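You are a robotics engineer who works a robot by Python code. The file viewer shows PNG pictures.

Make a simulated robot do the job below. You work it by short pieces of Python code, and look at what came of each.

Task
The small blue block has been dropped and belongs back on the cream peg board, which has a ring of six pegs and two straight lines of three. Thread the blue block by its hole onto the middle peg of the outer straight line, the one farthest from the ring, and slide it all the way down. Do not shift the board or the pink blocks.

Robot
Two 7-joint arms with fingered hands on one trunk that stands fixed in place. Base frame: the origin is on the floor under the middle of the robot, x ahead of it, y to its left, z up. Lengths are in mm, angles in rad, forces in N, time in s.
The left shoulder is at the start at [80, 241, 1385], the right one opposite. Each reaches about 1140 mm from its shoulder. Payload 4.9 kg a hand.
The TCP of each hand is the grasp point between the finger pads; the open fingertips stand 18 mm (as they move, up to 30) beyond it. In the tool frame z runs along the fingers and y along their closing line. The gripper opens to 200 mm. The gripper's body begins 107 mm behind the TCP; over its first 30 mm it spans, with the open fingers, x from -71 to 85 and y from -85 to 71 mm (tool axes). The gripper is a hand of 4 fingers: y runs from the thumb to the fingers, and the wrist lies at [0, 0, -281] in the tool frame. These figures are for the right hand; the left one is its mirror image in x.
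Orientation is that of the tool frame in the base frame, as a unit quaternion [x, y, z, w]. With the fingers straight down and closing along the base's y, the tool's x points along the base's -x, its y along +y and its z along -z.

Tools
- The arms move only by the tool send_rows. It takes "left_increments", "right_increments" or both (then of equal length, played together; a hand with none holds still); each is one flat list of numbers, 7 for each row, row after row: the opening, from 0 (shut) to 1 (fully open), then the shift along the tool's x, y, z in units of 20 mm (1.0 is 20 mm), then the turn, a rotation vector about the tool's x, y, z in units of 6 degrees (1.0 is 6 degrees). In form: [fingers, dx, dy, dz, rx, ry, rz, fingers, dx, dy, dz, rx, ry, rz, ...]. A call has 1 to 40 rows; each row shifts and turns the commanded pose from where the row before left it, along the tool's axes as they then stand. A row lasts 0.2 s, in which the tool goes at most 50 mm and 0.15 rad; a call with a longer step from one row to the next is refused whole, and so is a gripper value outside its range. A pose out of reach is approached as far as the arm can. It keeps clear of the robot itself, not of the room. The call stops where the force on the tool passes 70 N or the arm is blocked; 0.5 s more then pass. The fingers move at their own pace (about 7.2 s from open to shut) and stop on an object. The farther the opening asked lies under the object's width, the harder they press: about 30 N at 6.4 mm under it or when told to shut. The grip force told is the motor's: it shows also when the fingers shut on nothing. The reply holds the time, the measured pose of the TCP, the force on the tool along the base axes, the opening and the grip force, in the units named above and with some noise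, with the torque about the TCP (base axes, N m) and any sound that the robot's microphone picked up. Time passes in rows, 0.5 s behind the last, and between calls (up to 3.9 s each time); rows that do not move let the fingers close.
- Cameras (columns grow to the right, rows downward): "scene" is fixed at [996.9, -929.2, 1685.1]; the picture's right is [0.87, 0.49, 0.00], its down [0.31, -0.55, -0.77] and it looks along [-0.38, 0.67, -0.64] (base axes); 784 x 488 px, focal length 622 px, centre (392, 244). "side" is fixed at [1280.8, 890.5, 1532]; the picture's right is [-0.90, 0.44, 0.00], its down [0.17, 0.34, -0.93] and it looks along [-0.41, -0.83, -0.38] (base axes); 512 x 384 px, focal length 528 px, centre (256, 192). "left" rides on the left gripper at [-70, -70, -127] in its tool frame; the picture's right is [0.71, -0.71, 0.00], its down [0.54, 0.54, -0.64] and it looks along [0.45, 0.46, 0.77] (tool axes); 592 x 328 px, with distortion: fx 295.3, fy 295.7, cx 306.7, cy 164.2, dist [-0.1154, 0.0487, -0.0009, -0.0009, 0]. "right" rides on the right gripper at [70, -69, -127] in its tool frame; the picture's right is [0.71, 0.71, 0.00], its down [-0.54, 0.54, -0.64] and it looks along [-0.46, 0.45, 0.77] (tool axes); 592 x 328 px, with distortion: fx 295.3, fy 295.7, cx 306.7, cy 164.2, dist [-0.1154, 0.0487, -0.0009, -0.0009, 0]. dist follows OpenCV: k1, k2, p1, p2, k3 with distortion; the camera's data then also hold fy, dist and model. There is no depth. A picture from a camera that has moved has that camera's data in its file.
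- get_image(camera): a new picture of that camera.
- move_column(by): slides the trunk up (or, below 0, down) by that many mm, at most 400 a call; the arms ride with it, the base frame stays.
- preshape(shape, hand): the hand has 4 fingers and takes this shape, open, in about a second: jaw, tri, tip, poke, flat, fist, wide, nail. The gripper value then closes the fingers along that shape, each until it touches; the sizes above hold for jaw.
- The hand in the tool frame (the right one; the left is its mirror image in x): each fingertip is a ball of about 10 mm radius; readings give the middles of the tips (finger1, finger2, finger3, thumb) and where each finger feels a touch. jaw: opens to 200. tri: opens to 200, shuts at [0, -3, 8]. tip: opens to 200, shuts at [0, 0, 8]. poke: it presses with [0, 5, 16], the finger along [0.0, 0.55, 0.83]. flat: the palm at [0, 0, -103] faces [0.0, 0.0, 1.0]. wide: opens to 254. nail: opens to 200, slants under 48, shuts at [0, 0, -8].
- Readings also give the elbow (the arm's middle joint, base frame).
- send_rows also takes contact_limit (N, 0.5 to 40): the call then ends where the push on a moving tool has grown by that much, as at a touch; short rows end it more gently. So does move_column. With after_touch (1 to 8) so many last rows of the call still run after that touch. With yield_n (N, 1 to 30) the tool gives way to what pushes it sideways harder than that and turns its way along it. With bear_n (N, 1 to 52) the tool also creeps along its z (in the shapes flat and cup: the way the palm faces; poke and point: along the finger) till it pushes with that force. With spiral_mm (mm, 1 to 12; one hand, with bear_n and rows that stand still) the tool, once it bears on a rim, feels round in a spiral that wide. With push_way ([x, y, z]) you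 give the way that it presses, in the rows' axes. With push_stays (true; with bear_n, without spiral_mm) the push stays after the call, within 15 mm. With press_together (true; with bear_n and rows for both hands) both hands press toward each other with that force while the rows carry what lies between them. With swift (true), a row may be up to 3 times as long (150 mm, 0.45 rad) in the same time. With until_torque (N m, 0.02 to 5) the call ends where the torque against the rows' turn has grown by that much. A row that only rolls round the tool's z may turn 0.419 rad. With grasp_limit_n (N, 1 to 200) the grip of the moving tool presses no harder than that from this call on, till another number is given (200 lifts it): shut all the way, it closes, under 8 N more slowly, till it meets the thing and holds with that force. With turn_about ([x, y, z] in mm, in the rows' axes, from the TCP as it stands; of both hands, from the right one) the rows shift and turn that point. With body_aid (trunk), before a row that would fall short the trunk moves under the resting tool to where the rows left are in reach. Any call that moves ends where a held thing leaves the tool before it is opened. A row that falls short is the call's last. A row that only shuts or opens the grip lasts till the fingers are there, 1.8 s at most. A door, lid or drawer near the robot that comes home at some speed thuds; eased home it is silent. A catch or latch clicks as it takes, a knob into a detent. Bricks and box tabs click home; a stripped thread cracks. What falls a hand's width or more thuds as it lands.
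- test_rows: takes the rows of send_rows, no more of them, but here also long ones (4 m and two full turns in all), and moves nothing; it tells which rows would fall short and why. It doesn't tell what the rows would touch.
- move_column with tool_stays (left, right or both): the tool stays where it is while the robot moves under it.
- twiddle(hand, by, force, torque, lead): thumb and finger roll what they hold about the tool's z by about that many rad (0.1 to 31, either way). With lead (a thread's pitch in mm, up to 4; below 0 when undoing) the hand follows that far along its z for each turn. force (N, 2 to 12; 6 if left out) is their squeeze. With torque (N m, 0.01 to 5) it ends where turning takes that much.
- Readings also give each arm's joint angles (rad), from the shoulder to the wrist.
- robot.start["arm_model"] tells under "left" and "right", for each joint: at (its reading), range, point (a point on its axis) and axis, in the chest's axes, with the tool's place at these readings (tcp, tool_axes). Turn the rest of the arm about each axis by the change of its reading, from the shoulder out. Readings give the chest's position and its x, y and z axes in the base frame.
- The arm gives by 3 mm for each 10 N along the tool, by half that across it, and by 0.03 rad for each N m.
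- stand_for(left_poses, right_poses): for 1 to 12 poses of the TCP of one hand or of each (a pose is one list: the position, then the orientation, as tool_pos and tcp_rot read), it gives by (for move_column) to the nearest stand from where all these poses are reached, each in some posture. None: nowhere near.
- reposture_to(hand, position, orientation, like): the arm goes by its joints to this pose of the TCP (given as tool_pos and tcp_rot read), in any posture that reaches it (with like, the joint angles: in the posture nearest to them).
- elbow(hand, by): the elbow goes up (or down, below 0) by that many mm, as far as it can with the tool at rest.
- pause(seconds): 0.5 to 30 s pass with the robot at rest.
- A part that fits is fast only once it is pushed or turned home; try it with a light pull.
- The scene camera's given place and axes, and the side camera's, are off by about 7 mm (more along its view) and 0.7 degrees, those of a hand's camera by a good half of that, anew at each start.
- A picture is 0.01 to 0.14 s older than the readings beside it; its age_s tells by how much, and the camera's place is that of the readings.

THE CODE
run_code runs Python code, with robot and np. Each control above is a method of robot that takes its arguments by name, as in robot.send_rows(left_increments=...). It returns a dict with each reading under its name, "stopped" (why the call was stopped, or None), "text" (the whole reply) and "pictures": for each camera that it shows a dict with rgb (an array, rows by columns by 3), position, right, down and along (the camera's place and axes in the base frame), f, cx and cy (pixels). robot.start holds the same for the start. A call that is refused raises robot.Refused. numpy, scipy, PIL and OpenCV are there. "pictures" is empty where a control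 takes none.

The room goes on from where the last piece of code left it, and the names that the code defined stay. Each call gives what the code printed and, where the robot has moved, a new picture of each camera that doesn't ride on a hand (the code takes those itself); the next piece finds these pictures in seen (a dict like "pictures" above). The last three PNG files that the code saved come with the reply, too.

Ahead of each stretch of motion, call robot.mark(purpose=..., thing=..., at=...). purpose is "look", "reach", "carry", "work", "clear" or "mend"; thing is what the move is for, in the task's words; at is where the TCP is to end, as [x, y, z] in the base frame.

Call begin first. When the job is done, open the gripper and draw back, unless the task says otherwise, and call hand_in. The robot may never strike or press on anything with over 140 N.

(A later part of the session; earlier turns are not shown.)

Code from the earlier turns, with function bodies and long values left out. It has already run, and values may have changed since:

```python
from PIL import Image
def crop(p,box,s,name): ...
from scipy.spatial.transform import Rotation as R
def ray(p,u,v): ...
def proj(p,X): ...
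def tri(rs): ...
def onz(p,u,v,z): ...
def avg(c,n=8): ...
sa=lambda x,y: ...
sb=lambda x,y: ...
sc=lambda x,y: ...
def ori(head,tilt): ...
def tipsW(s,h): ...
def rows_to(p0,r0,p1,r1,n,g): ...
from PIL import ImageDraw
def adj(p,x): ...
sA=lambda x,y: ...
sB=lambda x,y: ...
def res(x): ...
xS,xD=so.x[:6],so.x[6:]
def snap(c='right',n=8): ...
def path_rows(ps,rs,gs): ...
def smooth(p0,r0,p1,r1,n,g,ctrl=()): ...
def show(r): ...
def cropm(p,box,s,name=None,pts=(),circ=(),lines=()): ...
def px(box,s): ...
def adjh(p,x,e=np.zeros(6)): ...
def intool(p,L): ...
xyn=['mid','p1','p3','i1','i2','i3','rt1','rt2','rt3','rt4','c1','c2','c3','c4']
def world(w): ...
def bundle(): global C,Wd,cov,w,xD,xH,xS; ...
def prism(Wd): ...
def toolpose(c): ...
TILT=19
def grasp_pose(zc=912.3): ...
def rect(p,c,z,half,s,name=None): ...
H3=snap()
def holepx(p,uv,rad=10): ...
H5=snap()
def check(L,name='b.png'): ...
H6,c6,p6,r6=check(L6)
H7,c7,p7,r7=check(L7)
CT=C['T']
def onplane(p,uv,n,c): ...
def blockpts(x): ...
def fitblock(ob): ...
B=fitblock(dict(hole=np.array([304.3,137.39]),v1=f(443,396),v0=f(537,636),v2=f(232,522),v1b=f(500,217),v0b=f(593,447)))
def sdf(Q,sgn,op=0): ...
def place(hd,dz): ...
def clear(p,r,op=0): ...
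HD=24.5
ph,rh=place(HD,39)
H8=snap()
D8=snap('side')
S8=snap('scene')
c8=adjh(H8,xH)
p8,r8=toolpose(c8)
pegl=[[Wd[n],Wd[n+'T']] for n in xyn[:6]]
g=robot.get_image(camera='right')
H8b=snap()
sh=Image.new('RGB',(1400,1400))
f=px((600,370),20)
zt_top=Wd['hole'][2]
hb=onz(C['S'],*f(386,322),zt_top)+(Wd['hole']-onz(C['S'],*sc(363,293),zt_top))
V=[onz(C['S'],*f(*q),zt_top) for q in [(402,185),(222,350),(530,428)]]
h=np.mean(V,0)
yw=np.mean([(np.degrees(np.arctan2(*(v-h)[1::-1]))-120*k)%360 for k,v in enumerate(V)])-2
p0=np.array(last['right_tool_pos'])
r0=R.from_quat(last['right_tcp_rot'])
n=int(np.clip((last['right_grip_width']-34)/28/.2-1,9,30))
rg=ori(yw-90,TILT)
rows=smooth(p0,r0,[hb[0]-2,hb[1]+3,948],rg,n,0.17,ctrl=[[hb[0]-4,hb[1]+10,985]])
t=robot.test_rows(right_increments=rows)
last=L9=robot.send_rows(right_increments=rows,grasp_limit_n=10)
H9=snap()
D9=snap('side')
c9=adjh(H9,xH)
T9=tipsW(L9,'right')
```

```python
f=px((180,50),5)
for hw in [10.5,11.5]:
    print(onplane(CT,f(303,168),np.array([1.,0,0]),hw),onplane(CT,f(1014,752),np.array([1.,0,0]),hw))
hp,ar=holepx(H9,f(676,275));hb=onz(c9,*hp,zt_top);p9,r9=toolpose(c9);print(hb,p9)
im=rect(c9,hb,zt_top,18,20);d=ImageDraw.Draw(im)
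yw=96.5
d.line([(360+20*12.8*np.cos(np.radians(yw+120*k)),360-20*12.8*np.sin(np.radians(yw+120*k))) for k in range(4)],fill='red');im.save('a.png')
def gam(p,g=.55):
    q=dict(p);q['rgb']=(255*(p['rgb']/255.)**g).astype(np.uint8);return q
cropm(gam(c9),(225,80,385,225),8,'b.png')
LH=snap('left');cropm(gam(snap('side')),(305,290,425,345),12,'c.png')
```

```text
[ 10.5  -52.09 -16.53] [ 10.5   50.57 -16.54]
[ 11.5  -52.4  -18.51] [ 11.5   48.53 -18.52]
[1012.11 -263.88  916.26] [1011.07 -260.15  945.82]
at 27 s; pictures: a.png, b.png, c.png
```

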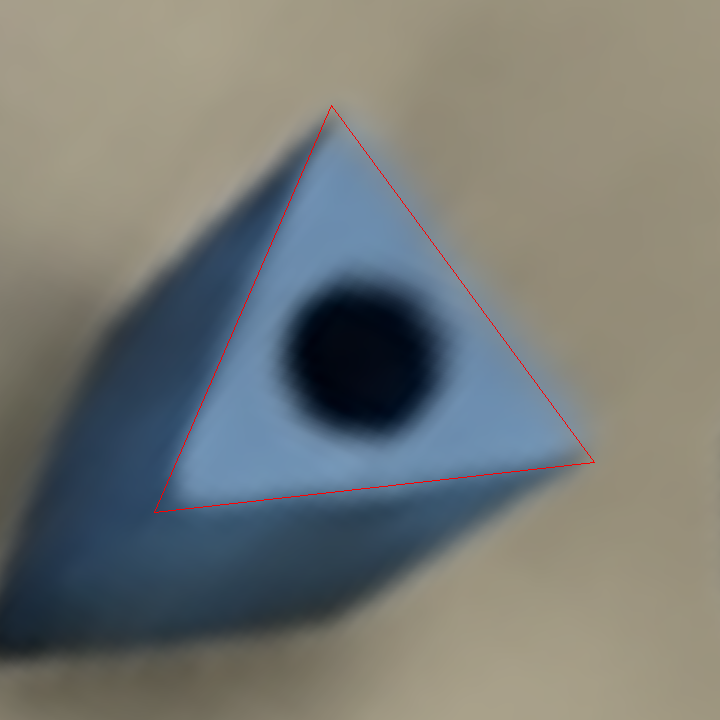

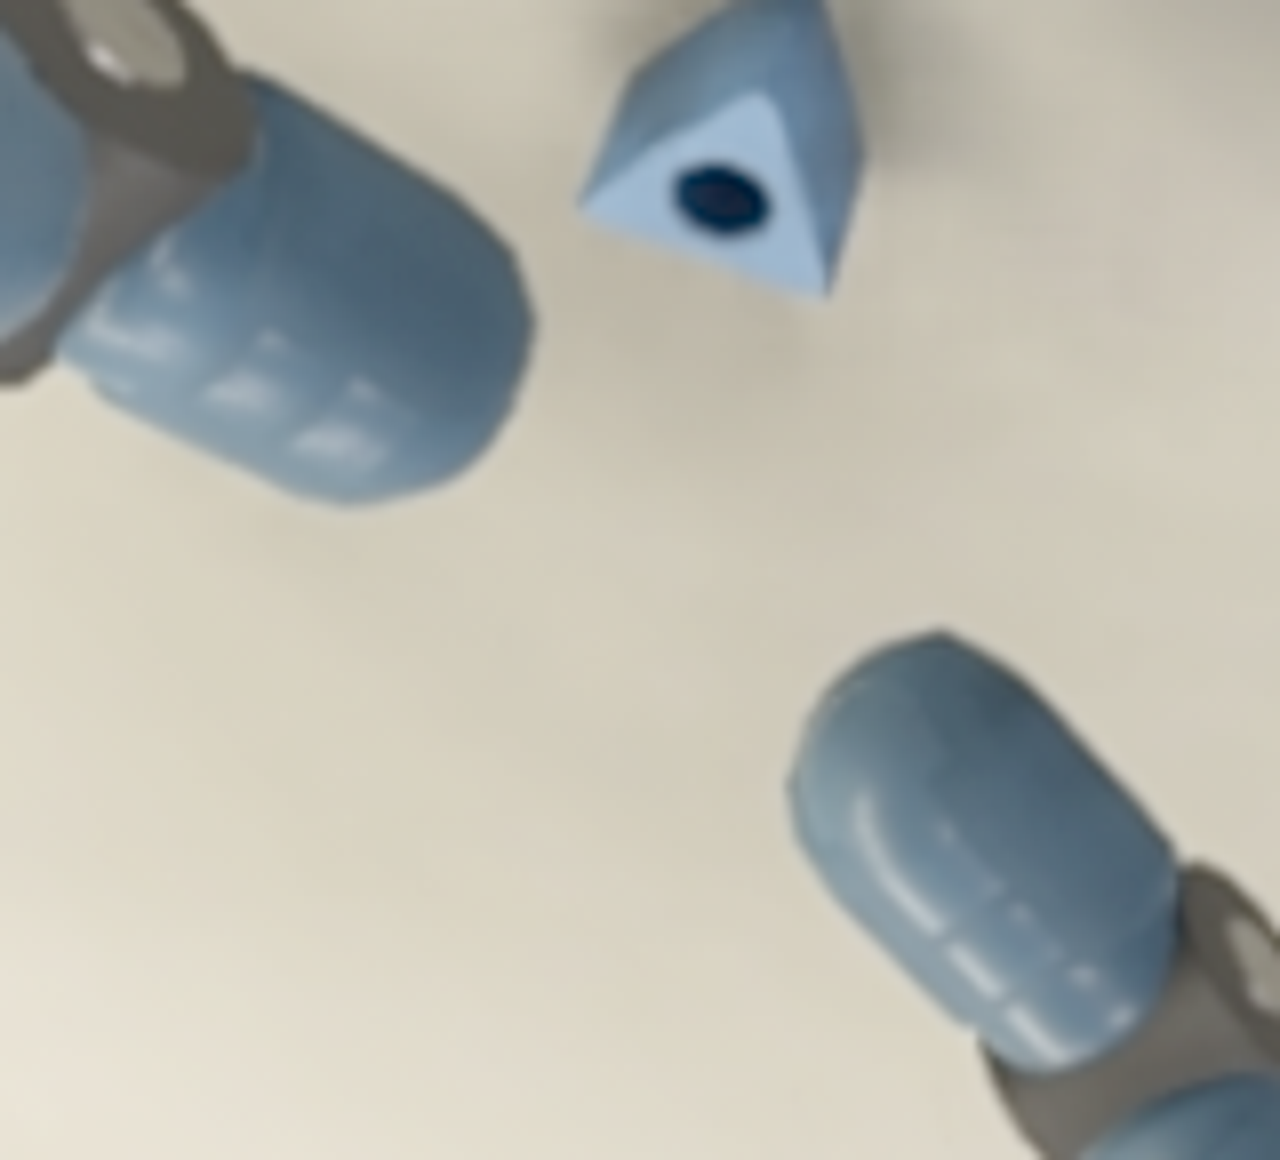

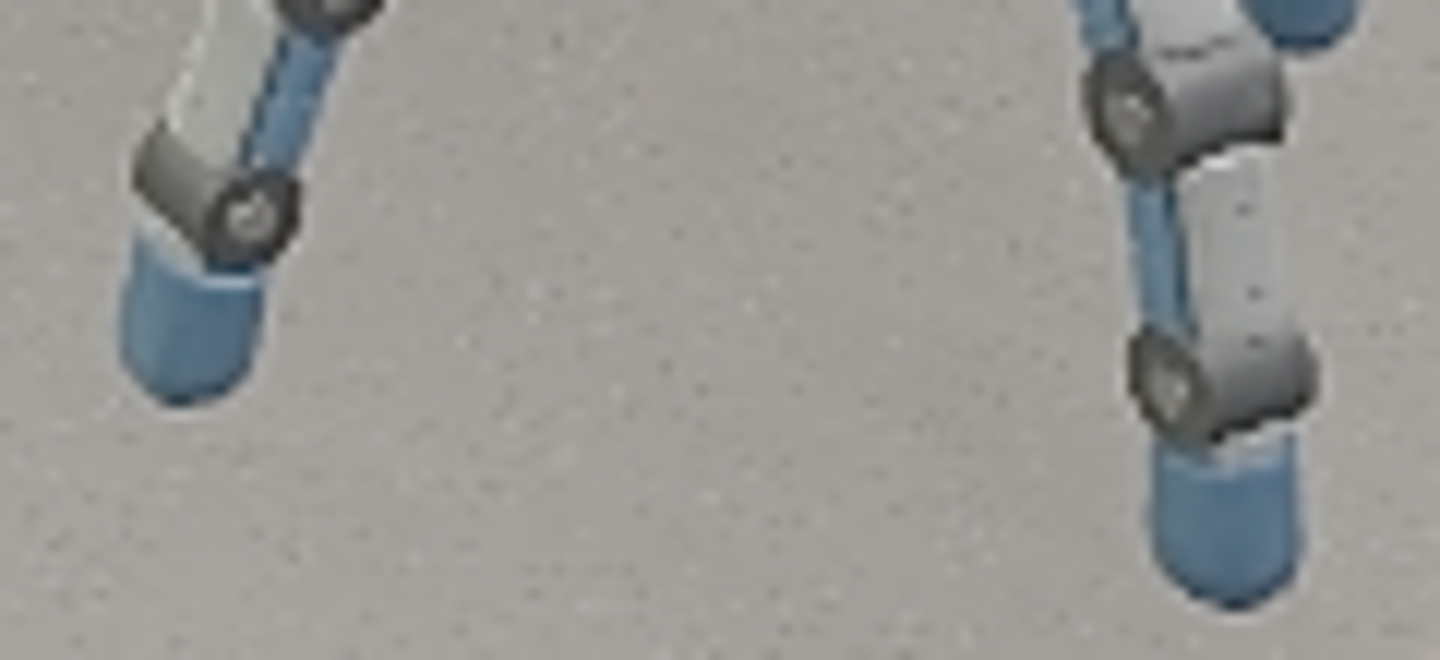

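```python
TP=17;yw=97.0;rg=ori(yw-90,TP);Rh=R.from_euler('z',yw-90,degrees=True)
for tl in [17,18,19,20]:
    for hd in [9,24,43]:
        print(tl,hd,robot.test_rows(right_increments=rows_to(p9,r9,[1002,4,945],ori(hd,tl),8,.17))['text'][:110].replace('\n',' '))
pg=np.array([hb[0],hb[1],0])+Rh.apply([0,2.8,0])-rg.apply([0,0,-6]);pg[2]=908
robot.mark(purpose='reach',thing='small blue block',at=[float(pg[0]),float(pg[1]),905.0])
last=L10=robot.send_rows(right_increments=smooth(p9,r9,pg,rg,7,0.15),contact_limit=4);show(last)
def rel(guess=None,name='b.png'):
    H=snap();c=adjh(H,xH);p,r=toolpose(c)
    hp,ar=holepx(H,proj(c,hb)[0] if guess is None else guess);X=onz(c,*hp,zt_top)
    print('tool',p,'hole px',hp,ar,'rel',Rh.inv().apply(X-p-r.apply([0,0,-6])))
    cropm(gam(c,.7),(245,85,375,210),8,name);return H,c,p,r,hp
H10,c10,p10,r10,hp10=rel()
```

```text
17 9 right hand would fall short: row 8 (row 8: the arm is stretched; short by 11.0 mm and 0.0 rad; no clear postur
17 24 right hand would fall short: row 8 (row 8: the arm is stretched; short by 11.0 mm and 0.017 rad; no clear post
17 43 right hand would fall short: row 7, 8 (row 7: the arm is stretched; short by 10.0 mm and 0.017 rad; no clear p
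18 9 every row is in reach right fingertips at the last pose, as now bent (base frame): [[860.0, -18.0, 912.0], [99
18 24 every row is in reach right fingertips at the last pose, as now bent (base frame): [[871.0, -53.0, 912.0], [98
18 43 right hand would fall short: row 8 (row 8: the arm is stretched; short by 31.0 mm and 0.07 rad; no clear postu
19 9 every row is in reach right fingertips at the last pose, as now bent (base frame): [[861.0, -18.0, 909.0], [99
19 24 every row is in reach right fingertips at the last pose, as now bent (base frame): [[871.0, -53.0, 909.0], [98
19 43 right hand would fall short: row 8 (row 8: the arm is stretched; short by 14.0 mm and 0.035 rad; no clear post
20 9 every row is in reach right fingertips at the last pose, as now bent (base frame): [[862.0, -18.0, 907.0], [99
20 24 every row is in reach right fingertips at the last pose, as now bent (base frame): [[872.0, -53.0, 907.0], [98
20 43 every row is in reach right fingertips at the last pose, as now bent (base frame): [[897.0, -92.0, 907.0], [97
stopped None
time: 29.1
right_tool_pos: [1012.5, -260.1, 908.1]
right_tcp_rot: [-0.059, 0.987, 0.011, 0.15]
right_wrist_force: [0.6, 0.6, 0.4]
right_wrist_torque: [0.01, -0.01, -0.01]
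right_grip_width: 29.9
right_grasp_force: 0.0
right_shape: nail
right_fingertips: [[143.2, 0.1, -11.0], [0.1, 25.1, -8.0], [-146.1, -0.4, -12.6], [0.3, -23.6, -7.5]]
right_joint angles: [-0.262, 1.56, 1.63, 0.623, 1.681, 1.26, 1.063]
right_elbow: [521.6, -165.0, 1197.8]
right joints allow a turn about the tool's z of: [1.92, -4.014]
trunk travel left (down, up): [-223.0, 617.0]
chest position: [7.8, -0.5, 1204.8]
chest axes: [[1.0, 0.0, -0.0059], [0.0, 1.0, 0.0006], [0.0059, -0.0006, 1.0]]
tool [1012.97 -259.32  907.05] hole px [303.94 150.91] 76.96875 rel [-0.89 -3.44  3.48]
at 29 s; pictures: scene, side, b.png
```

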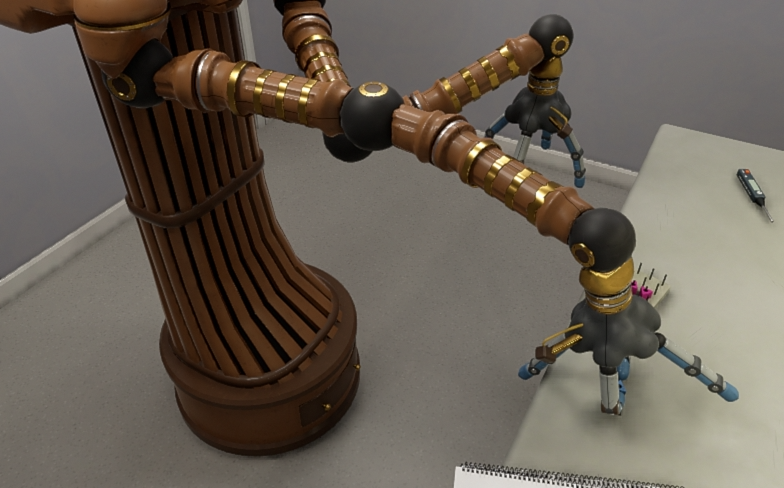

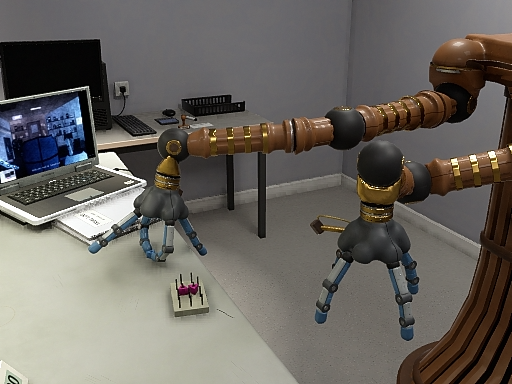

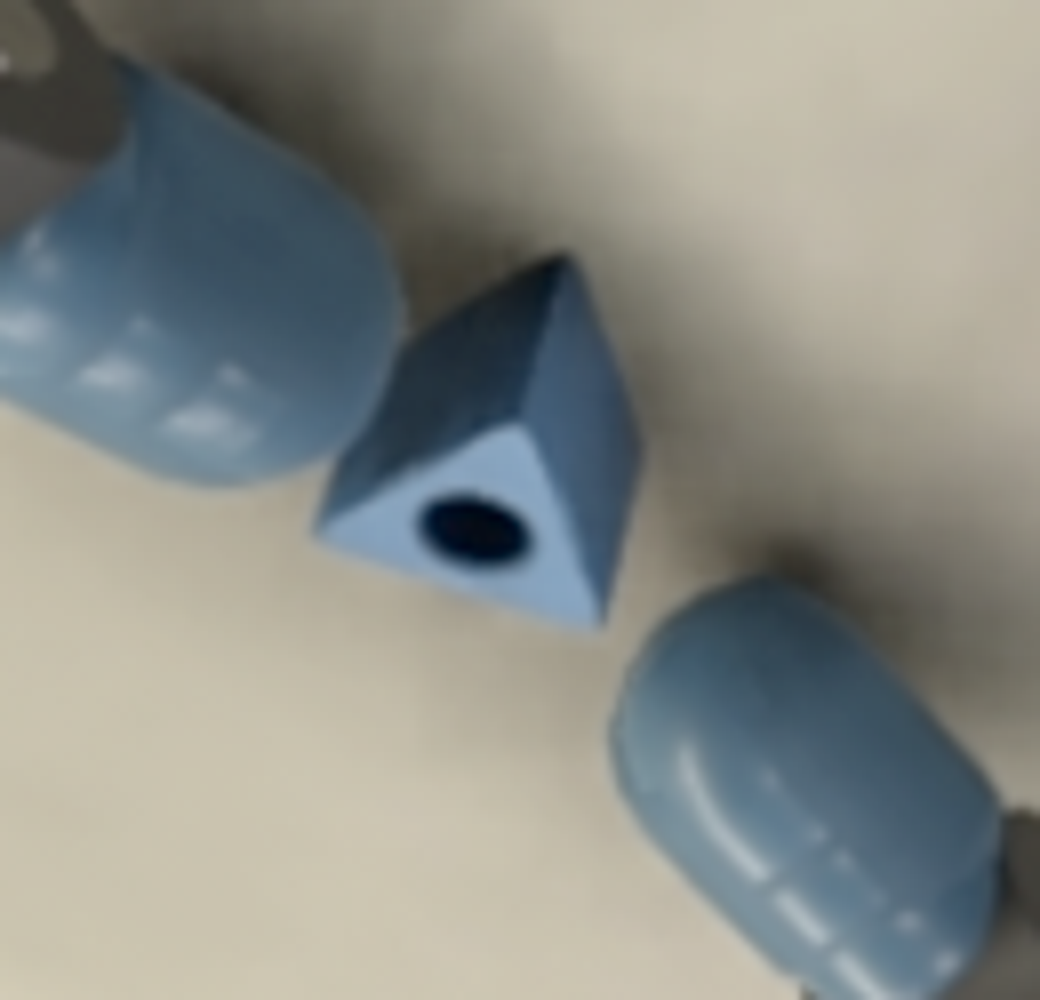

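```python
ps=[p10,p10+Rh.apply([-.7,-.3,-1.4])]
for i in range(6): ps.append(ps[-1]+[0,0,-.7])
last=L11=robot.send_rows(right_increments=path_rows(ps,[r10]*len(ps),0.15),contact_limit=2);show(last)
H11,c11,p11,r11,hp11=rel()
```

```text
stopped None
time: 31.0
right_tool_pos: [1010.5, -260.0, 903.8]
right_tcp_rot: [-0.059, 0.987, 0.011, 0.15]
right_wrist_force: [0.2, -0.7, -0.3]
right_wrist_torque: [-0.03, -0.02, -0.03]
right_grip_width: 29.9
right_grasp_force: 0.0
right_shape: nail
right_fingertips: [[143.2, 0.1, -11.0], [0.1, 25.1, -8.0], [-146.1, -0.4, -12.6], [0.3, -23.6, -7.5]]
right_touch: [-, -, -, [6.3, -17.5, 1.3]]
right_joint angles: [-0.269, 1.555, 1.632, 0.635, 1.682, 1.255, 1.056]
right_elbow: [523.6, -163.3, 1194.6]
right joints allow a turn about the tool's z of: [1.92, -4.014]
trunk travel left (down, up): [-223.0, 617.0]
chest position: [7.8, -0.6, 1204.8]
chest axes: [[1.0, 0.0, -0.0059], [0.0, 1.0, 0.0008], [0.0059, -0.0008, 1.0]]
tool [1012.51 -259.45  901.88] hole px [300.11 158.28] 73.875 rel [-0.17 -4.    8.65]
at 31 s; pictures: scene, side, b.png
```

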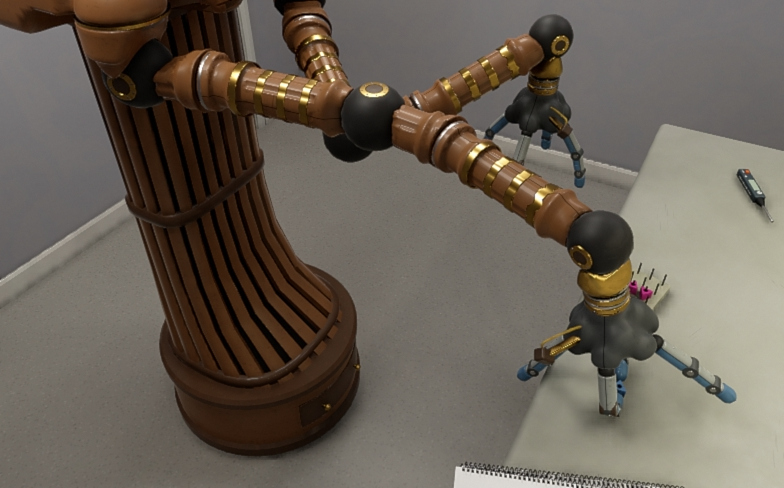

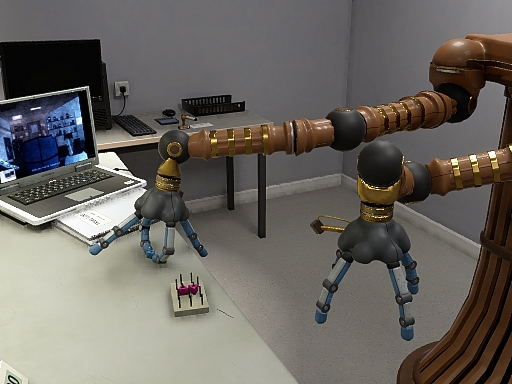

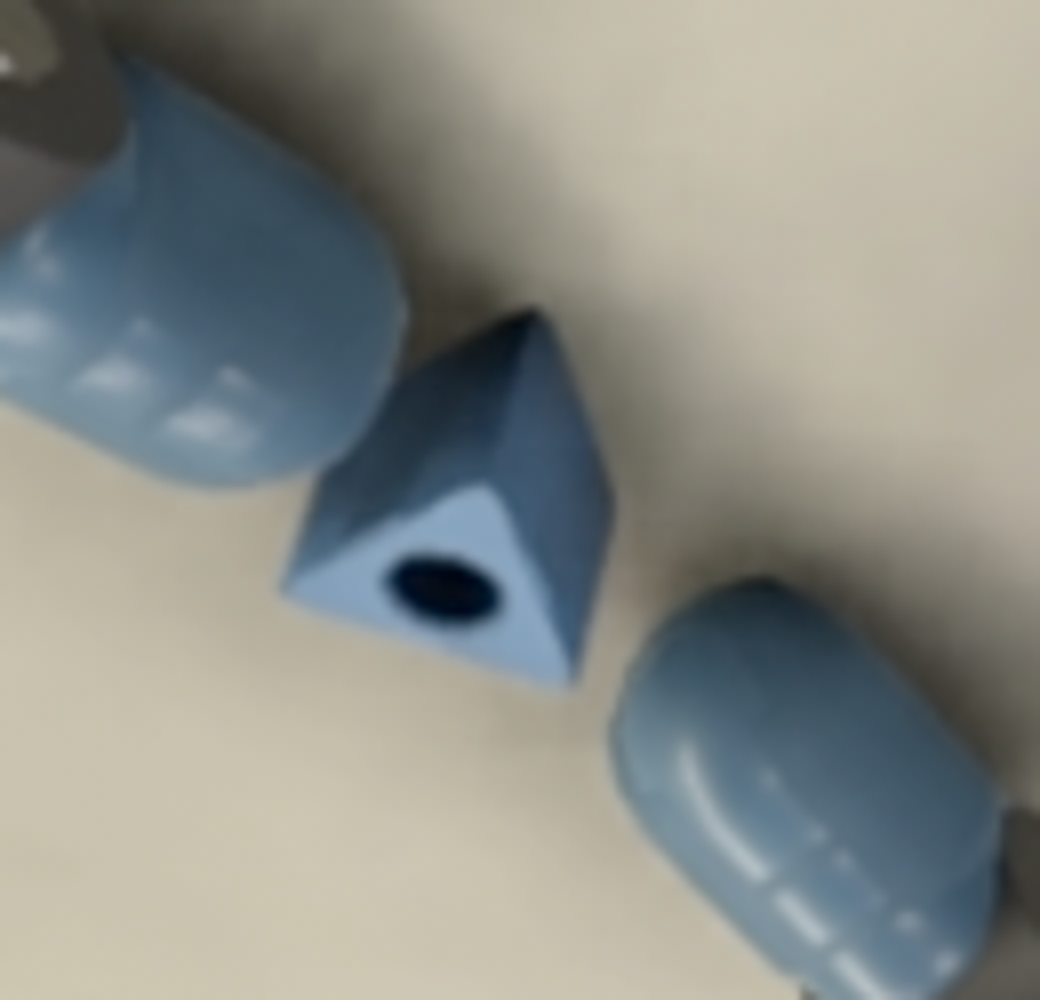

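```python
pa=p11+Rh.apply([.4,-.6,1.2])
rows=path_rows([p11,pa],[r11]*2,0.15)+[0.15,0,0,0,0,0,0]+[0.0,0,0,0,0,0,0]*2
last=L12=robot.send_rows(right_increments=rows,grasp_limit_n=3);show(last)
H12,c12,p12,r12,hp12=rel((301.5,157),'a.png')
```

```text
stopped None
time: 33.0
right_tool_pos: [1012.1, -262.7, 903.5]
right_tcp_rot: [-0.059, 0.987, 0.011, 0.15]
right_wrist_force: [-0.3, 0.7, -0.2]
right_mean force: [-0.1, -0.03, 0.36]
right_wrist_torque: [0.01, -0.01, 0.02]
right_grip_width: 16.6
right_grasp_force: 3.3
right_shape: nail
right_fingertips: [[138.3, -0.3, -7.6], [0.8, 17.7, -8.0], [-135.8, 0.0, -4.5], [0.0, -18.2, -8.1]]
right_touch: [-, [0.1, 9.2, -8.0], -, [-0.1, -9.8, -7.9]]
right_joint angles: [-0.262, 1.555, 1.632, 0.625, 1.682, 1.255, 1.059]
right_elbow: [522.3, -163.4, 1197.4]
right joints allow a turn about the tool's z of: [1.92, -4.014]
trunk travel left (down, up): [-223.0, 617.0]
chest position: [7.8, -0.6, 1204.8]
chest axes: [[1.0, 0.0, -0.0059], [0.0, 1.0, 0.0008], [0.0059, -0.0008, 1.0]]
tool [1012.87 -260.9   903.08] hole px [302.05 157.55] 78.546875 rel [-0.22 -2.99  7.45]
at 33 s; pictures: scene, side, a.png
```

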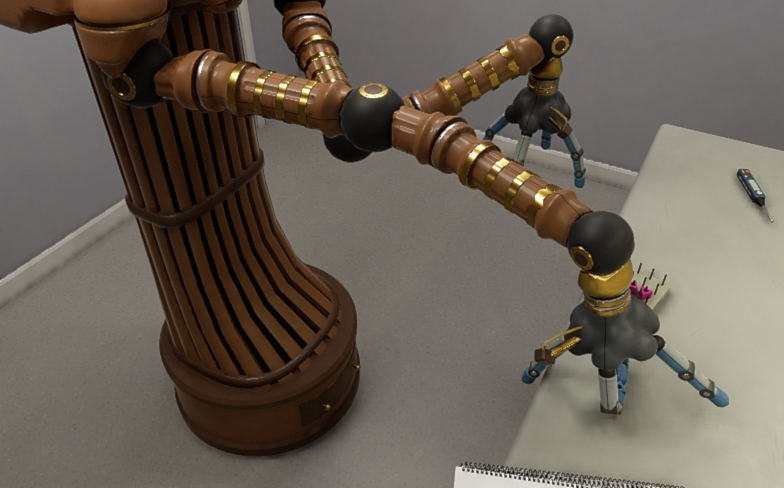

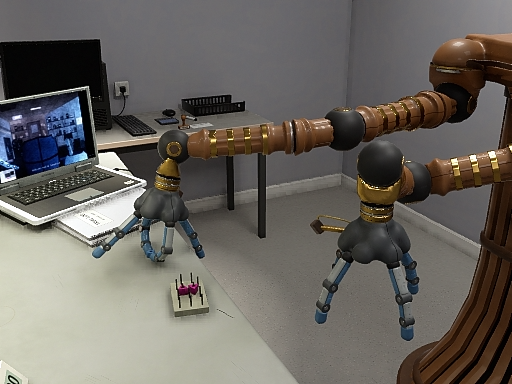

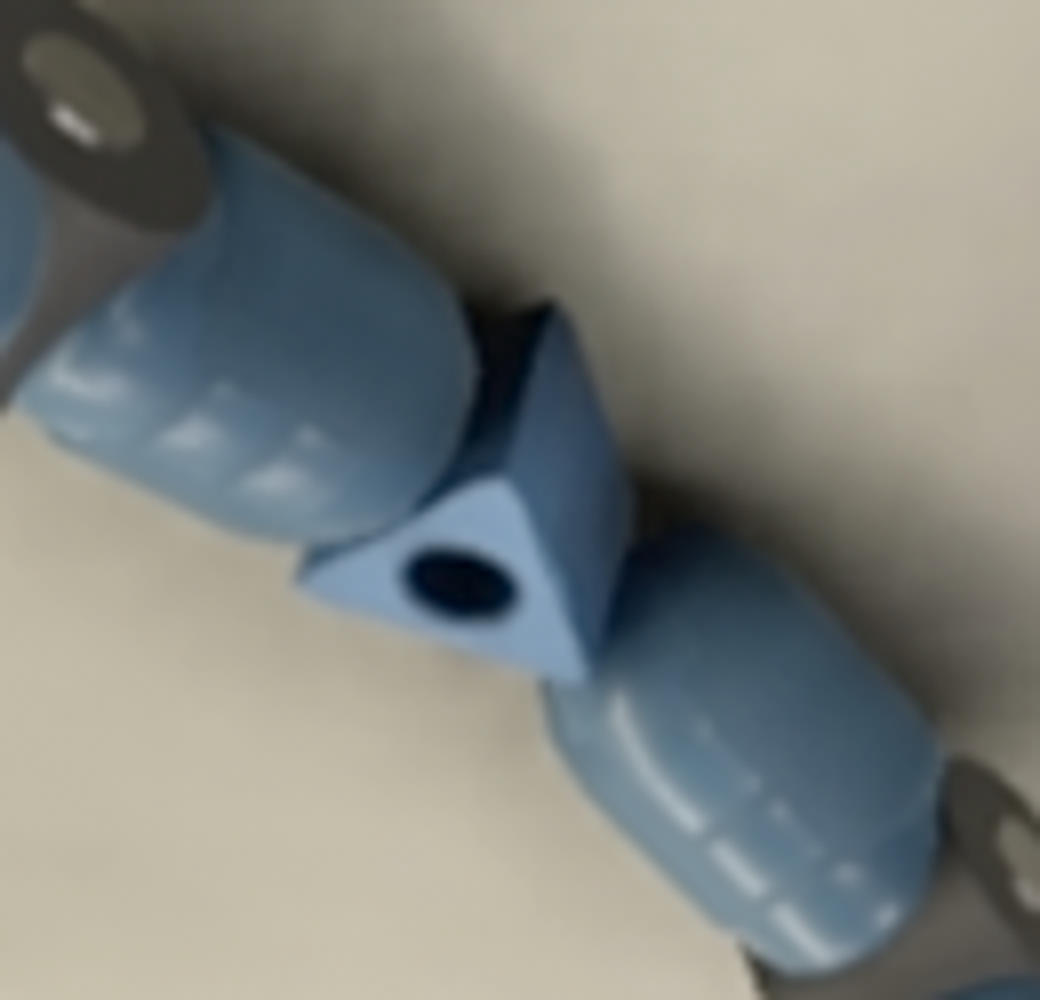

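```python
robot.mark(purpose='carry',thing='small blue block',at=[1002.0,4.0,932.0])
rows=smooth(p12,r12,p12+[-3,25,6],r12,8,0.0,ctrl=[p12+[-1,0,6]])
last=L13=robot.send_rows(right_increments=rows,grasp_limit_n=3);show(last)
H13,c13,p13,r13,hp13=rel((302,157.5),'a.png')
```

```text
stopped None
time: 35.0
right_tool_pos: [1008.3, -235.9, 908.8]
right_tcp_rot: [-0.059, 0.987, 0.011, 0.149]
right_wrist_force: [-1.1, 0.3, 0.7]
right_wrist_torque: [-0.01, -0.03, 0.01]
right_grip_width: 16.7
right_grasp_force: 3.4
right_shape: nail
right_fingertips: [[132.4, -0.3, -2.6], [0.8, 17.7, -8.0], [-134.5, 0.0, -3.3], [0.0, -18.2, -8.1]]
right_touch: [-, [0.2, 9.2, -8.0], -, [0.4, -9.7, -7.0]]
right_joint angles: [-0.312, 1.564, 1.63, 0.667, 1.677, 1.26, 1.07]
right_elbow: [520.3, -143.8, 1198.0]
right joints allow a turn about the tool's z of: [1.92, -4.014]
trunk travel left (down, up): [-223.0, 617.0]
chest position: [7.9, -0.5, 1204.8]
chest axes: [[1.0, 0.0, -0.0059], [0.0, 1.0, 0.0006], [0.0059, -0.0006, 1.0]]
tool [1009.5  -236.17  909.68] hole px [302.07 157.34] 82.59375 rel [6.97 1.65 0.85]
at 35 s; pictures: scene, side, a.png
```

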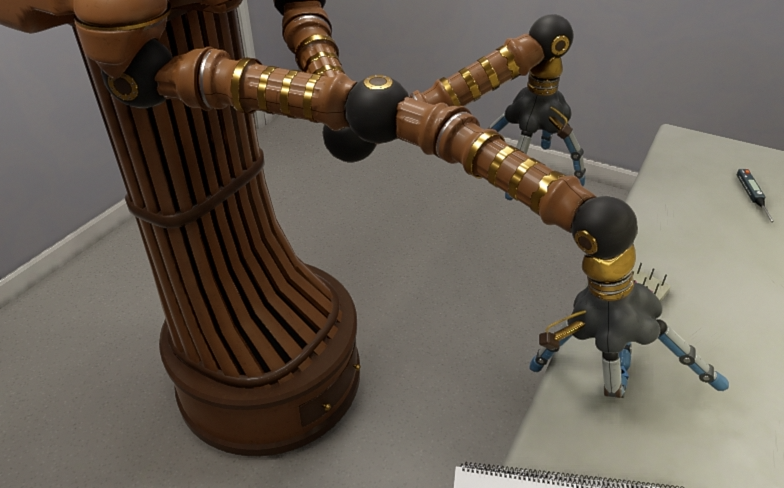

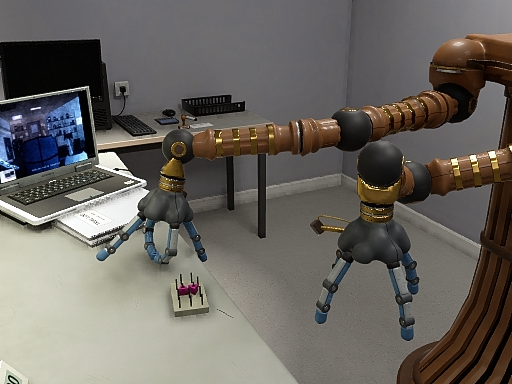

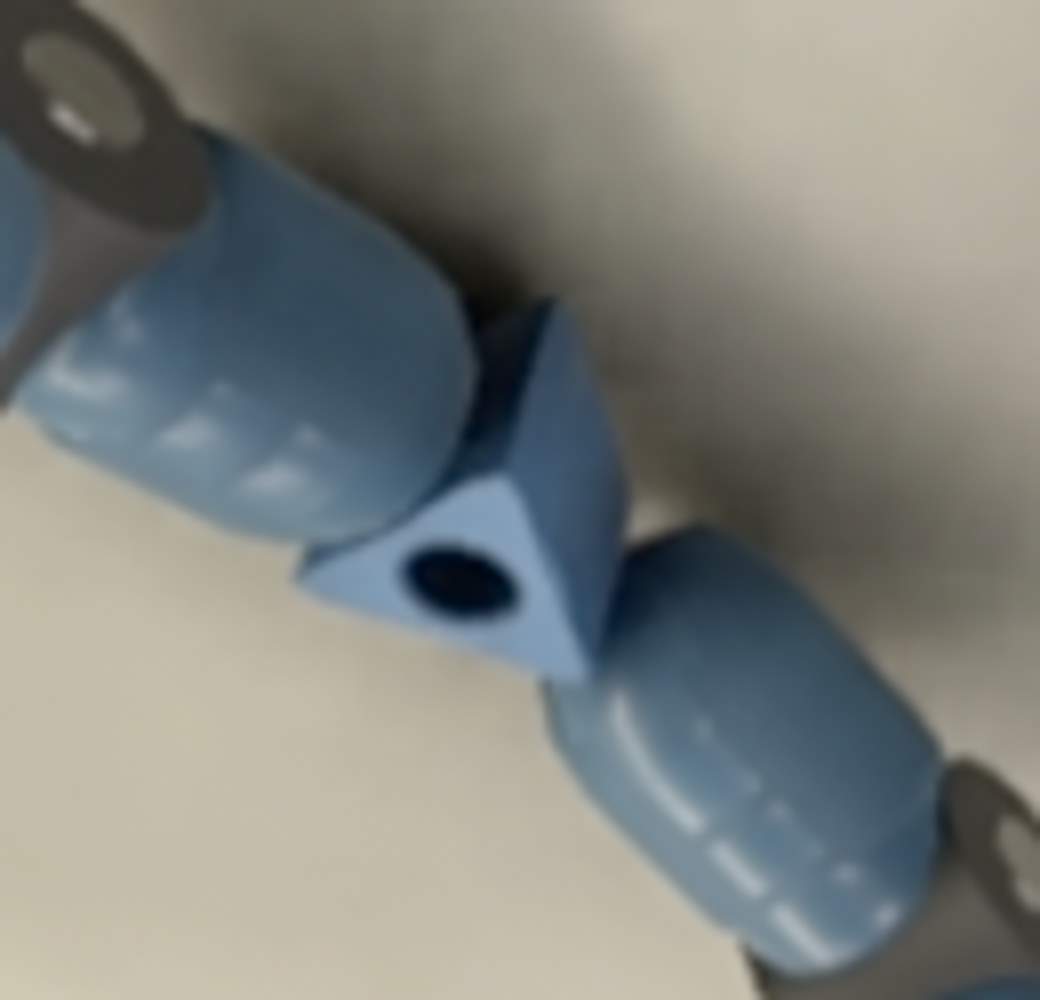

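```python
TILT=17.2
up_t=ori(0,TILT).inv().apply([0,0,1])
hole_t6=onplane(CT,hp12,up_t,-3.8+w[7]);print(hole_t6)
f=px((245,85),8)
B=fitblock(dict(hole=hp13,v1=f(503,467),v0=f(590,690),v2=f(288,582),v1b=f(556,291),v0b=f(634,500)))
print(B['hole'],B['holeb'])
cropm(gam(dict(CT,rgb=H13['rgb']),.7),(245,85,375,210),8,'b.png',pts=[B['hole'],B['holeb']],lines=prism(B))
print(onplane(CT,f(84,88),np.array([1.,0,0]),10.5))
def sdf(Q,sgn,op=0):
    c=np.array([0,sgn*(18+op),-8.]);dp=c+[0,sgn*25,-9];pp=dp+[0,sgn*20,-35]
    def cap(a,b,r):
        t=np.clip((Q-a)@(b-a)/((b-a)@(b-a)),0,1);return np.linalg.norm(Q-a-np.outer(t,b-a),axis=1)-r
    return np.min([cap(c,dp,10.7),cap(dp,pp,11.5),cap(c+[6,-sgn*6,8],c+[6,sgn*6,4],1),cap(c+[-6,-sgn*6,8],c+[-6,sgn*6,4],1)],0)
TILT=19.5
for hd in [4,8,10,12,14,18,24,38,42,44,46,48]:
    print(hd,[(dz,float(min(clear(*place(hd,dz)).values()))) for dz in [0,4,8,12,14,16,18,20]])
```

```text
[ -2.2   -2.77 -12.85]
block [ -2.21  -2.79 -12.72] [ 0.8  -0.26 -0.03] cost 3.998869833806552
[ -2.21  -2.79 -12.72] [ 2.66 -2.56  3.28]
[ 10.5  -43.88 -16.73]
4 [(0, -5.5), (4, -5.5), (8, -5.5), (12, -5.0), (14, -4.0), (16, -2.8), (18, -1.4), (20, 0.1)]
8 [(0, -3.5), (4, -3.5), (8, -3.5), (12, -3.1), (14, -2.4), (16, -1.3), (18, -0.1), (20, 1.2)]
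10 [(0, -2.5), (4, -2.5), (8, -2.5), (12, -2.1), (14, -1.5), (16, -0.6), (18, 0.6), (20, 1.9)]
12 [(0, -1.5), (4, -1.5), (8, -1.5), (12, -1.2), (14, -0.6), (16, 0.2), (18, 1.3), (20, 2.5)]
14 [(0, -2.5), (4, -2.5), (8, -2.2), (12, -0.9), (14, 0.1), (16, 1.0), (18, 2.0), (20, 3.2)]
18 [(0, -5.2), (4, -5.2), (8, -4.8), (12, -3.0), (14, -1.8), (16, -0.4), (18, 1.1), (20, 2.7)]
24 [(0, -9.1), (4, -9.1), (8, -8.4), (12, -5.6), (14, -4.0), (16, -2.2), (18, -0.4), (20, 1.4)]
38 [(0, -6.8), (4, -6.8), (8, -6.2), (12, -4.0), (14, -2.6), (16, -1.1), (18, 0.5), (20, 2.2)]
42 [(0, -4.2), (4, -4.2), (8, -3.7), (12, -2.0), (14, -0.9), (16, 0.4), (18, 1.2), (20, 1.9)]
44 [(0, -2.8), (4, -2.8), (8, -2.4), (12, -0.9), (14, -0.2), (16, -0.0), (18, 0.5), (20, 1.3)]
46 [(0, -1.5), (4, -1.5), (8, -1.1), (12, -0.9), (14, -0.9), (16, -0.7), (18, -0.2), (20, 0.6)]
48 [(0, -1.7), (4, -1.7), (8, -1.7), (12, -1.7), (14, -1.7), (16, -1.5), (18, -0.9), (20, -0.0)]
at 35 s; pictures: b.png
```

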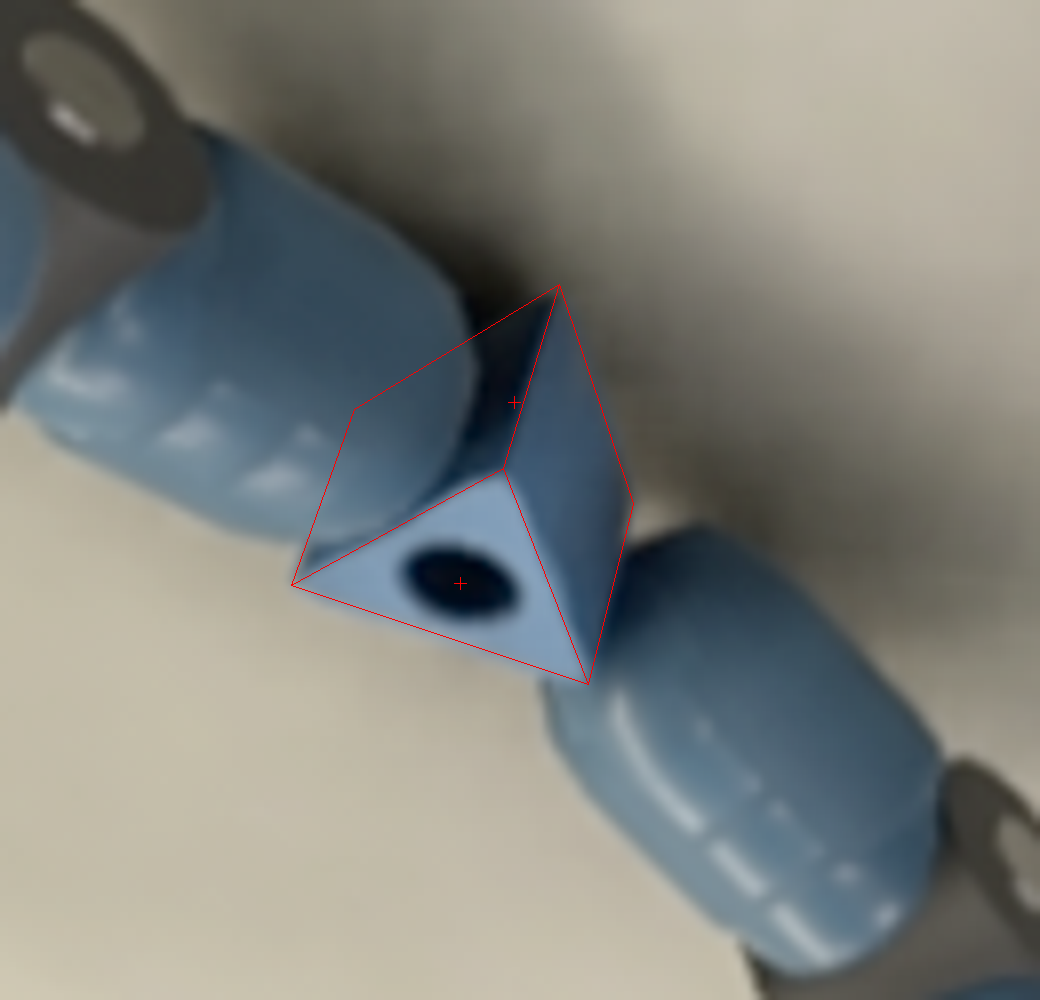

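```python
HD=14;ph,rh=place(HD,39)
rows=smooth(p13,r13,[1004,-195,919],rh,6,0.0)
last=L14=robot.send_rows(right_increments=rows,grasp_limit_n=3);show(last)
H14,c14,p14,r14,hp14=rel((302,157.5),'a.png')
cropm(gam(dict(CT,rgb=H14['rgb']),.7),(245,85,375,210),8,'a.png',pts=[B['hole'],B['holeb']],lines=prism(B))
```

```text
stopped None
time: 37.2
right_tool_pos: [1004.0, -197.2, 918.9]
right_tcp_rot: [-0.119, 0.978, 0.022, 0.171]
right_wrist_force: [0.0, 1.2, -0.1]
right_wrist_torque: [-0.03, 0.01, 0.0]
right_grip_width: 17.3
right_grasp_force: 2.9
right_shape: nail
right_fingertips: [[131.1, 0.1, -2.1], [0.8, 17.7, -8.0], [-134.5, 0.0, -3.3], [0.0, -18.2, -8.8]]
right_touch: [-, [0.2, 10.0, -7.3], -, [0.3, -9.8, -9.2]]
right_joint angles: [-0.407, 1.583, 1.653, 0.794, 1.719, 1.241, 0.902]
right_elbow: [510.9, -102.2, 1207.6]
right joints allow a turn about the tool's z of: [2.094, -3.84]
trunk travel left (down, up): [-223.0, 617.0]
chest position: [7.8, -0.2, 1204.8]
chest axes: [[1.0, 0.0, -0.0059], [0.0, 1.0, 0.0005], [0.0059, -0.0005, 1.0]]
tool [1004.53 -194.64  918.11] hole px [302.59 158.53] 76.375 rel [16.8  11.32 -7.5 ]
at 37 s; pictures: scene, side, a.png
```

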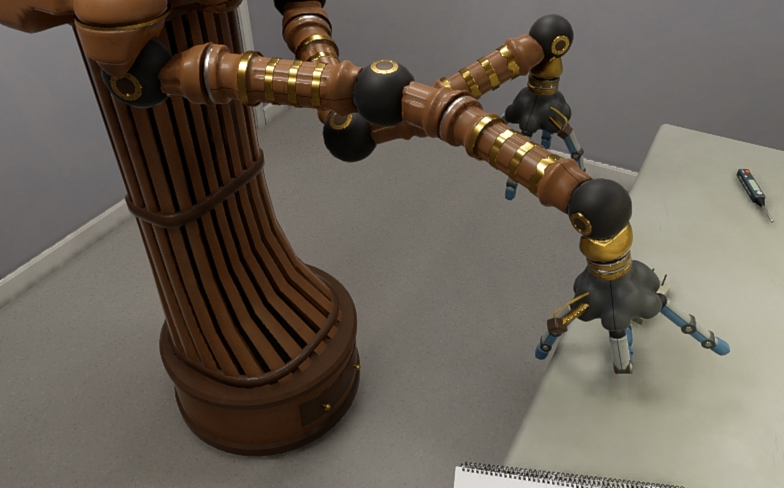

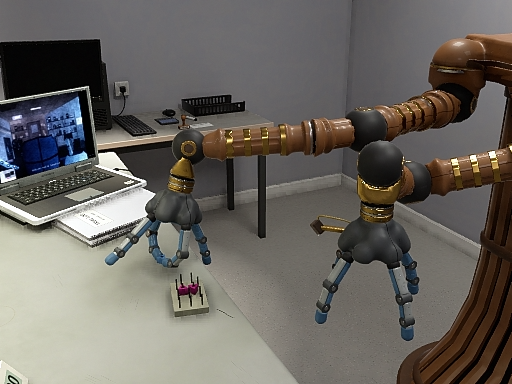

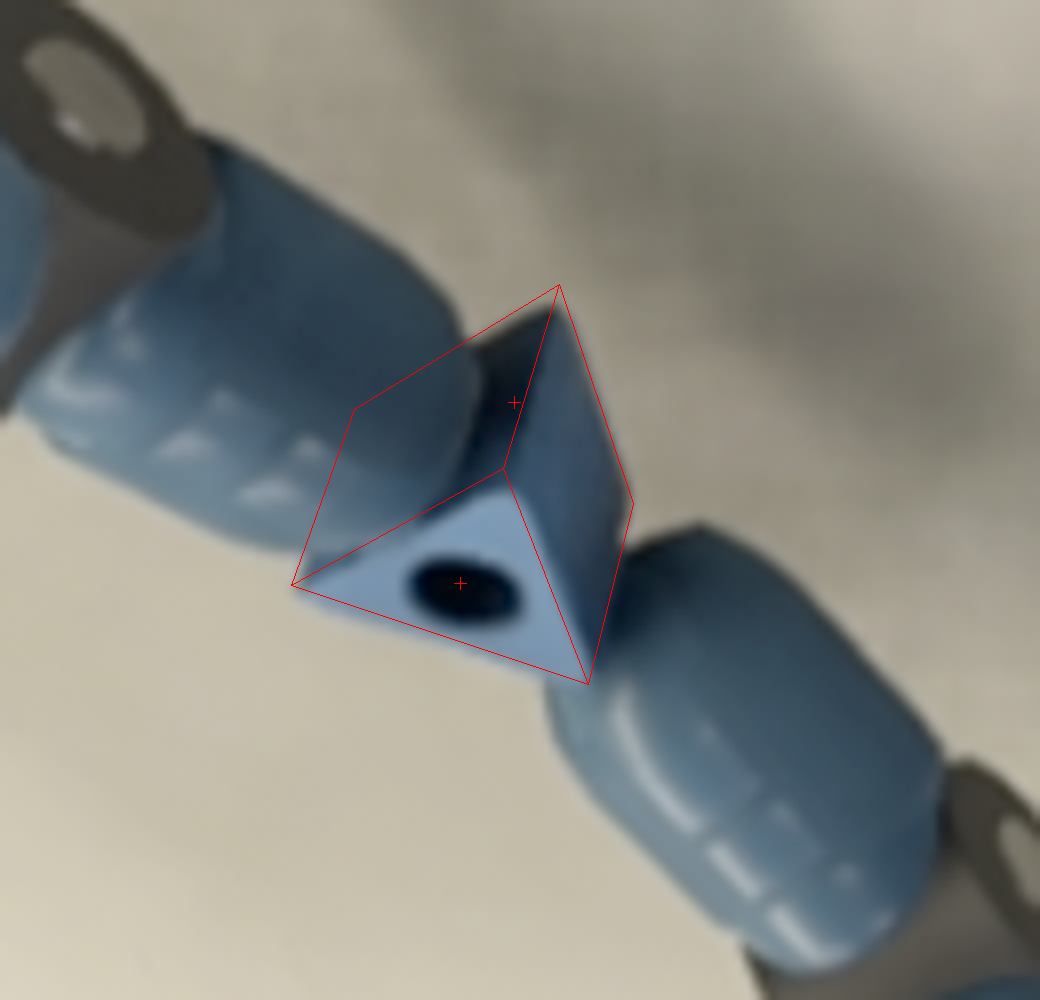

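```python
for i in range(3):
    last=robot.pause(seconds=0.5);print(last['time'],last['right_grip_width'],last['right_grasp_force'],last['right_fingertips'],last.get('right_touch'),last['right_tool_pos'])
    H15,c15,p15,r15,hp15=rel((302,157.5),'a.png')
cropm(gam(dict(CT,rgb=H15['rgb']),.7),(245,85,375,210),8,'a.png',pts=[B['hole'],B['holeb']],lines=prism(B))
```

```text
37.7 17.3 3.2 [[131.1, 0.1, -2.1], [0.8, 17.7, -8.0], [-134.5, 0.0, -3.3], [0.0, -18.2, -8.8]] [None, [-0.6, 9.3, -8.2], None, [-0.3, -10.1, -9.1]] [1004.0, -197.0, 918.8]
tool [1004.51 -194.42  918.02] hole px [302.59 158.53] 75.53125 rel [16.7  11.24 -7.4 ]
38.2 17.3 3.6 [[131.1, 0.1, -2.1], [0.8, 17.7, -8.0], [-134.5, 0.0, -3.3], [0.0, -18.2, -8.8]] [None, [0.1, 9.8, -8.8], None, [0.5, -9.8, -9.1]] [1004.0, -197.0, 918.8]
tool [1004.53 -194.53  918.02] hole px [302.6  158.54] 76.609375 rel [16.7  11.25 -7.41]
38.7 17.1 3.3 [[131.1, 0.1, -2.1], [0.8, 17.7, -8.0], [-134.5, 0.0, -3.3], [0.1, -18.3, -8.1]] [None, [-0.1, 9.5, -8.1], None, [0.4, -10.4, -8.7]] [1004.1, -197.0, 918.8]
tool [1004.52 -194.52  918.02] hole px [302.49 158.13] 74.640625 rel [16.49 10.9  -7.41]
at 39 s; pictures: scene, side, a.png
```

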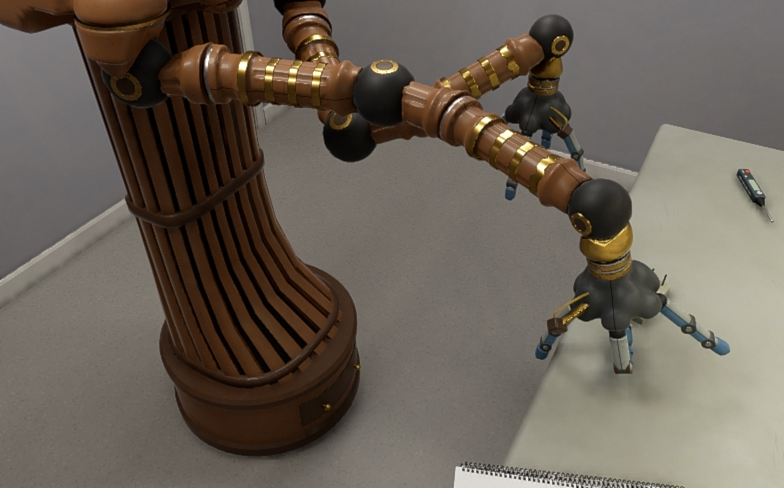

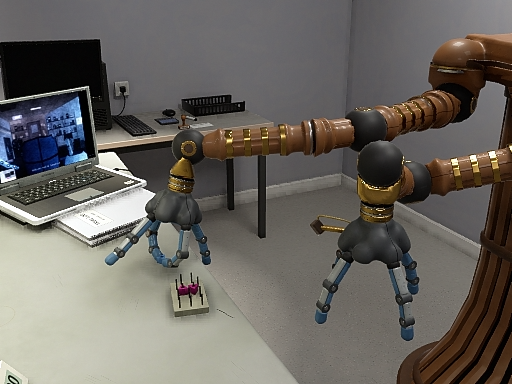

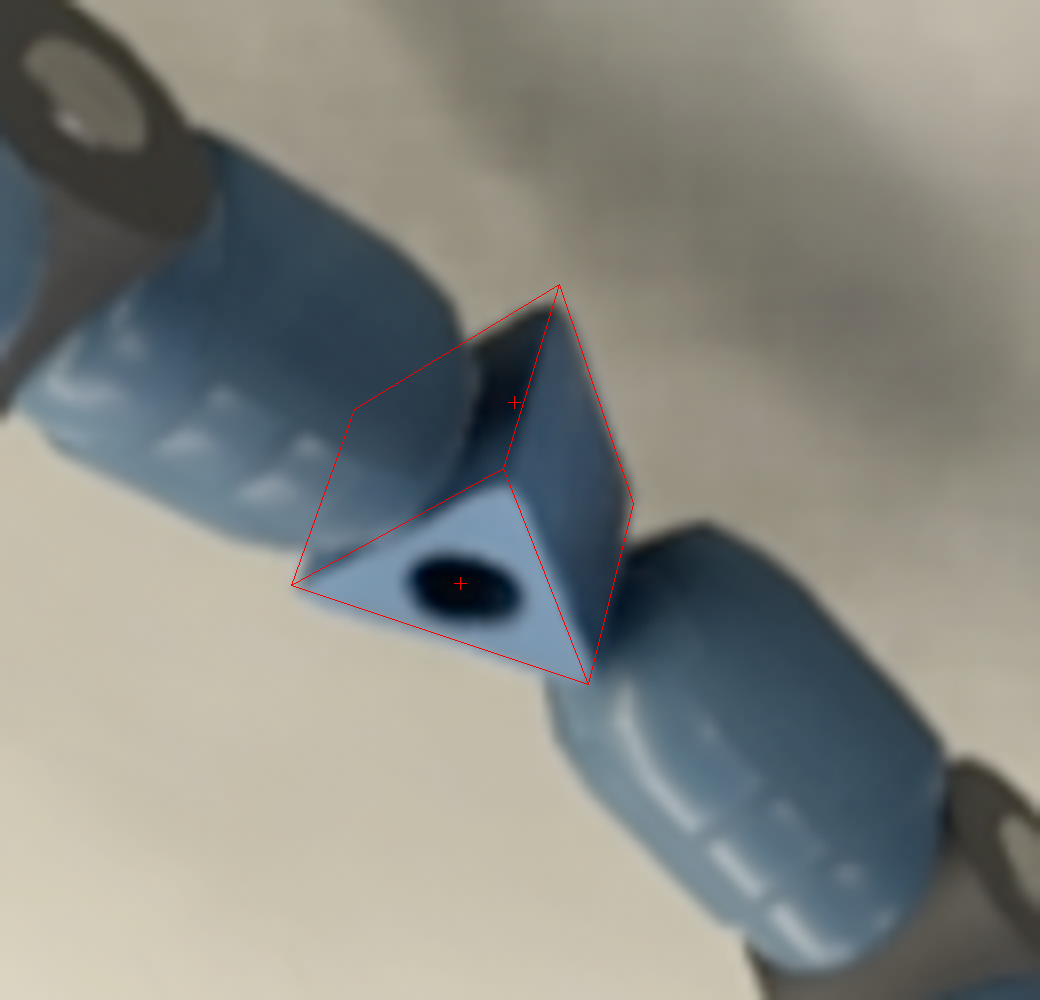

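```python
p0=(p15+np.array(last['right_tool_pos']))/2
ph,rh=place(HD,39)
rows=smooth(p0,r15,ph,rh,15,0.0,ctrl=[[1004,-190,975],[1000,-60,960]])
last=L16=robot.send_rows(right_increments=rows,grasp_limit_n=3);show(last)
H16=snap();D16=snap('side');S16=snap('scene');c16=adjh(H16,xH);p16,r16=toolpose(c16);print(ph,p16,holepx(H16,(302.5,158)))
cropm(gam(c16,.7),(220,30,420,200),6,'a.png')
cropm(gam(c16,.7),(220,30,420,200),6,'b.png',lines=pegl+[[p16+r16.apply(q) for q in l] for l in prism(B)])
cropm(adj(D16,xD),(150,235,230,325),12,'c.png',pts=[Wd['midT'],p16+r16.apply(B['holeb'])])
```

```text
stopped None
time: 42.7
right_tool_pos: [999.9, 4.9, 956.6]
right_tcp_rot: [-0.123, 0.978, 0.018, 0.169]
right_wrist_force: [-0.6, -0.9, -0.2]
right_wrist_torque: [-0.01, -0.04, -0.02]
right_grip_width: 15.9
right_grasp_force: 2.7
right_shape: nail
right_fingertips: [[131.1, 0.1, -2.1], [-0.3, 17.5, -6.6], [-134.5, 0.0, -3.3], [0.1, -18.3, -8.1]]
right_touch: [-, [0.1, 8.8, -7.3], -, [0.5, -10.4, -8.1]]
right_joint angles: [-0.529, 1.602, 1.59, 0.546, 1.625, 1.25, 1.29]
right_elbow: [488.3, -54.1, 1218.5]
right joints allow a turn about the tool's z of: [1.571, -1.745]
trunk travel left (down, up): [-223.0, 617.0]
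chest position: [7.0, -0.3, 1205.3]
chest axes: [[1.0, 0.0, -0.0057], [0.0, 1.0, -0.0002], [0.0057, 0.0002, 1.0]]
[1001.46    4.43  956.13] [1000.61    6.34  956.04] (array([302.08, 157.09]), 74.90625)
at 43 s; pictures: scene, side, a.png, b.png, c.png
```

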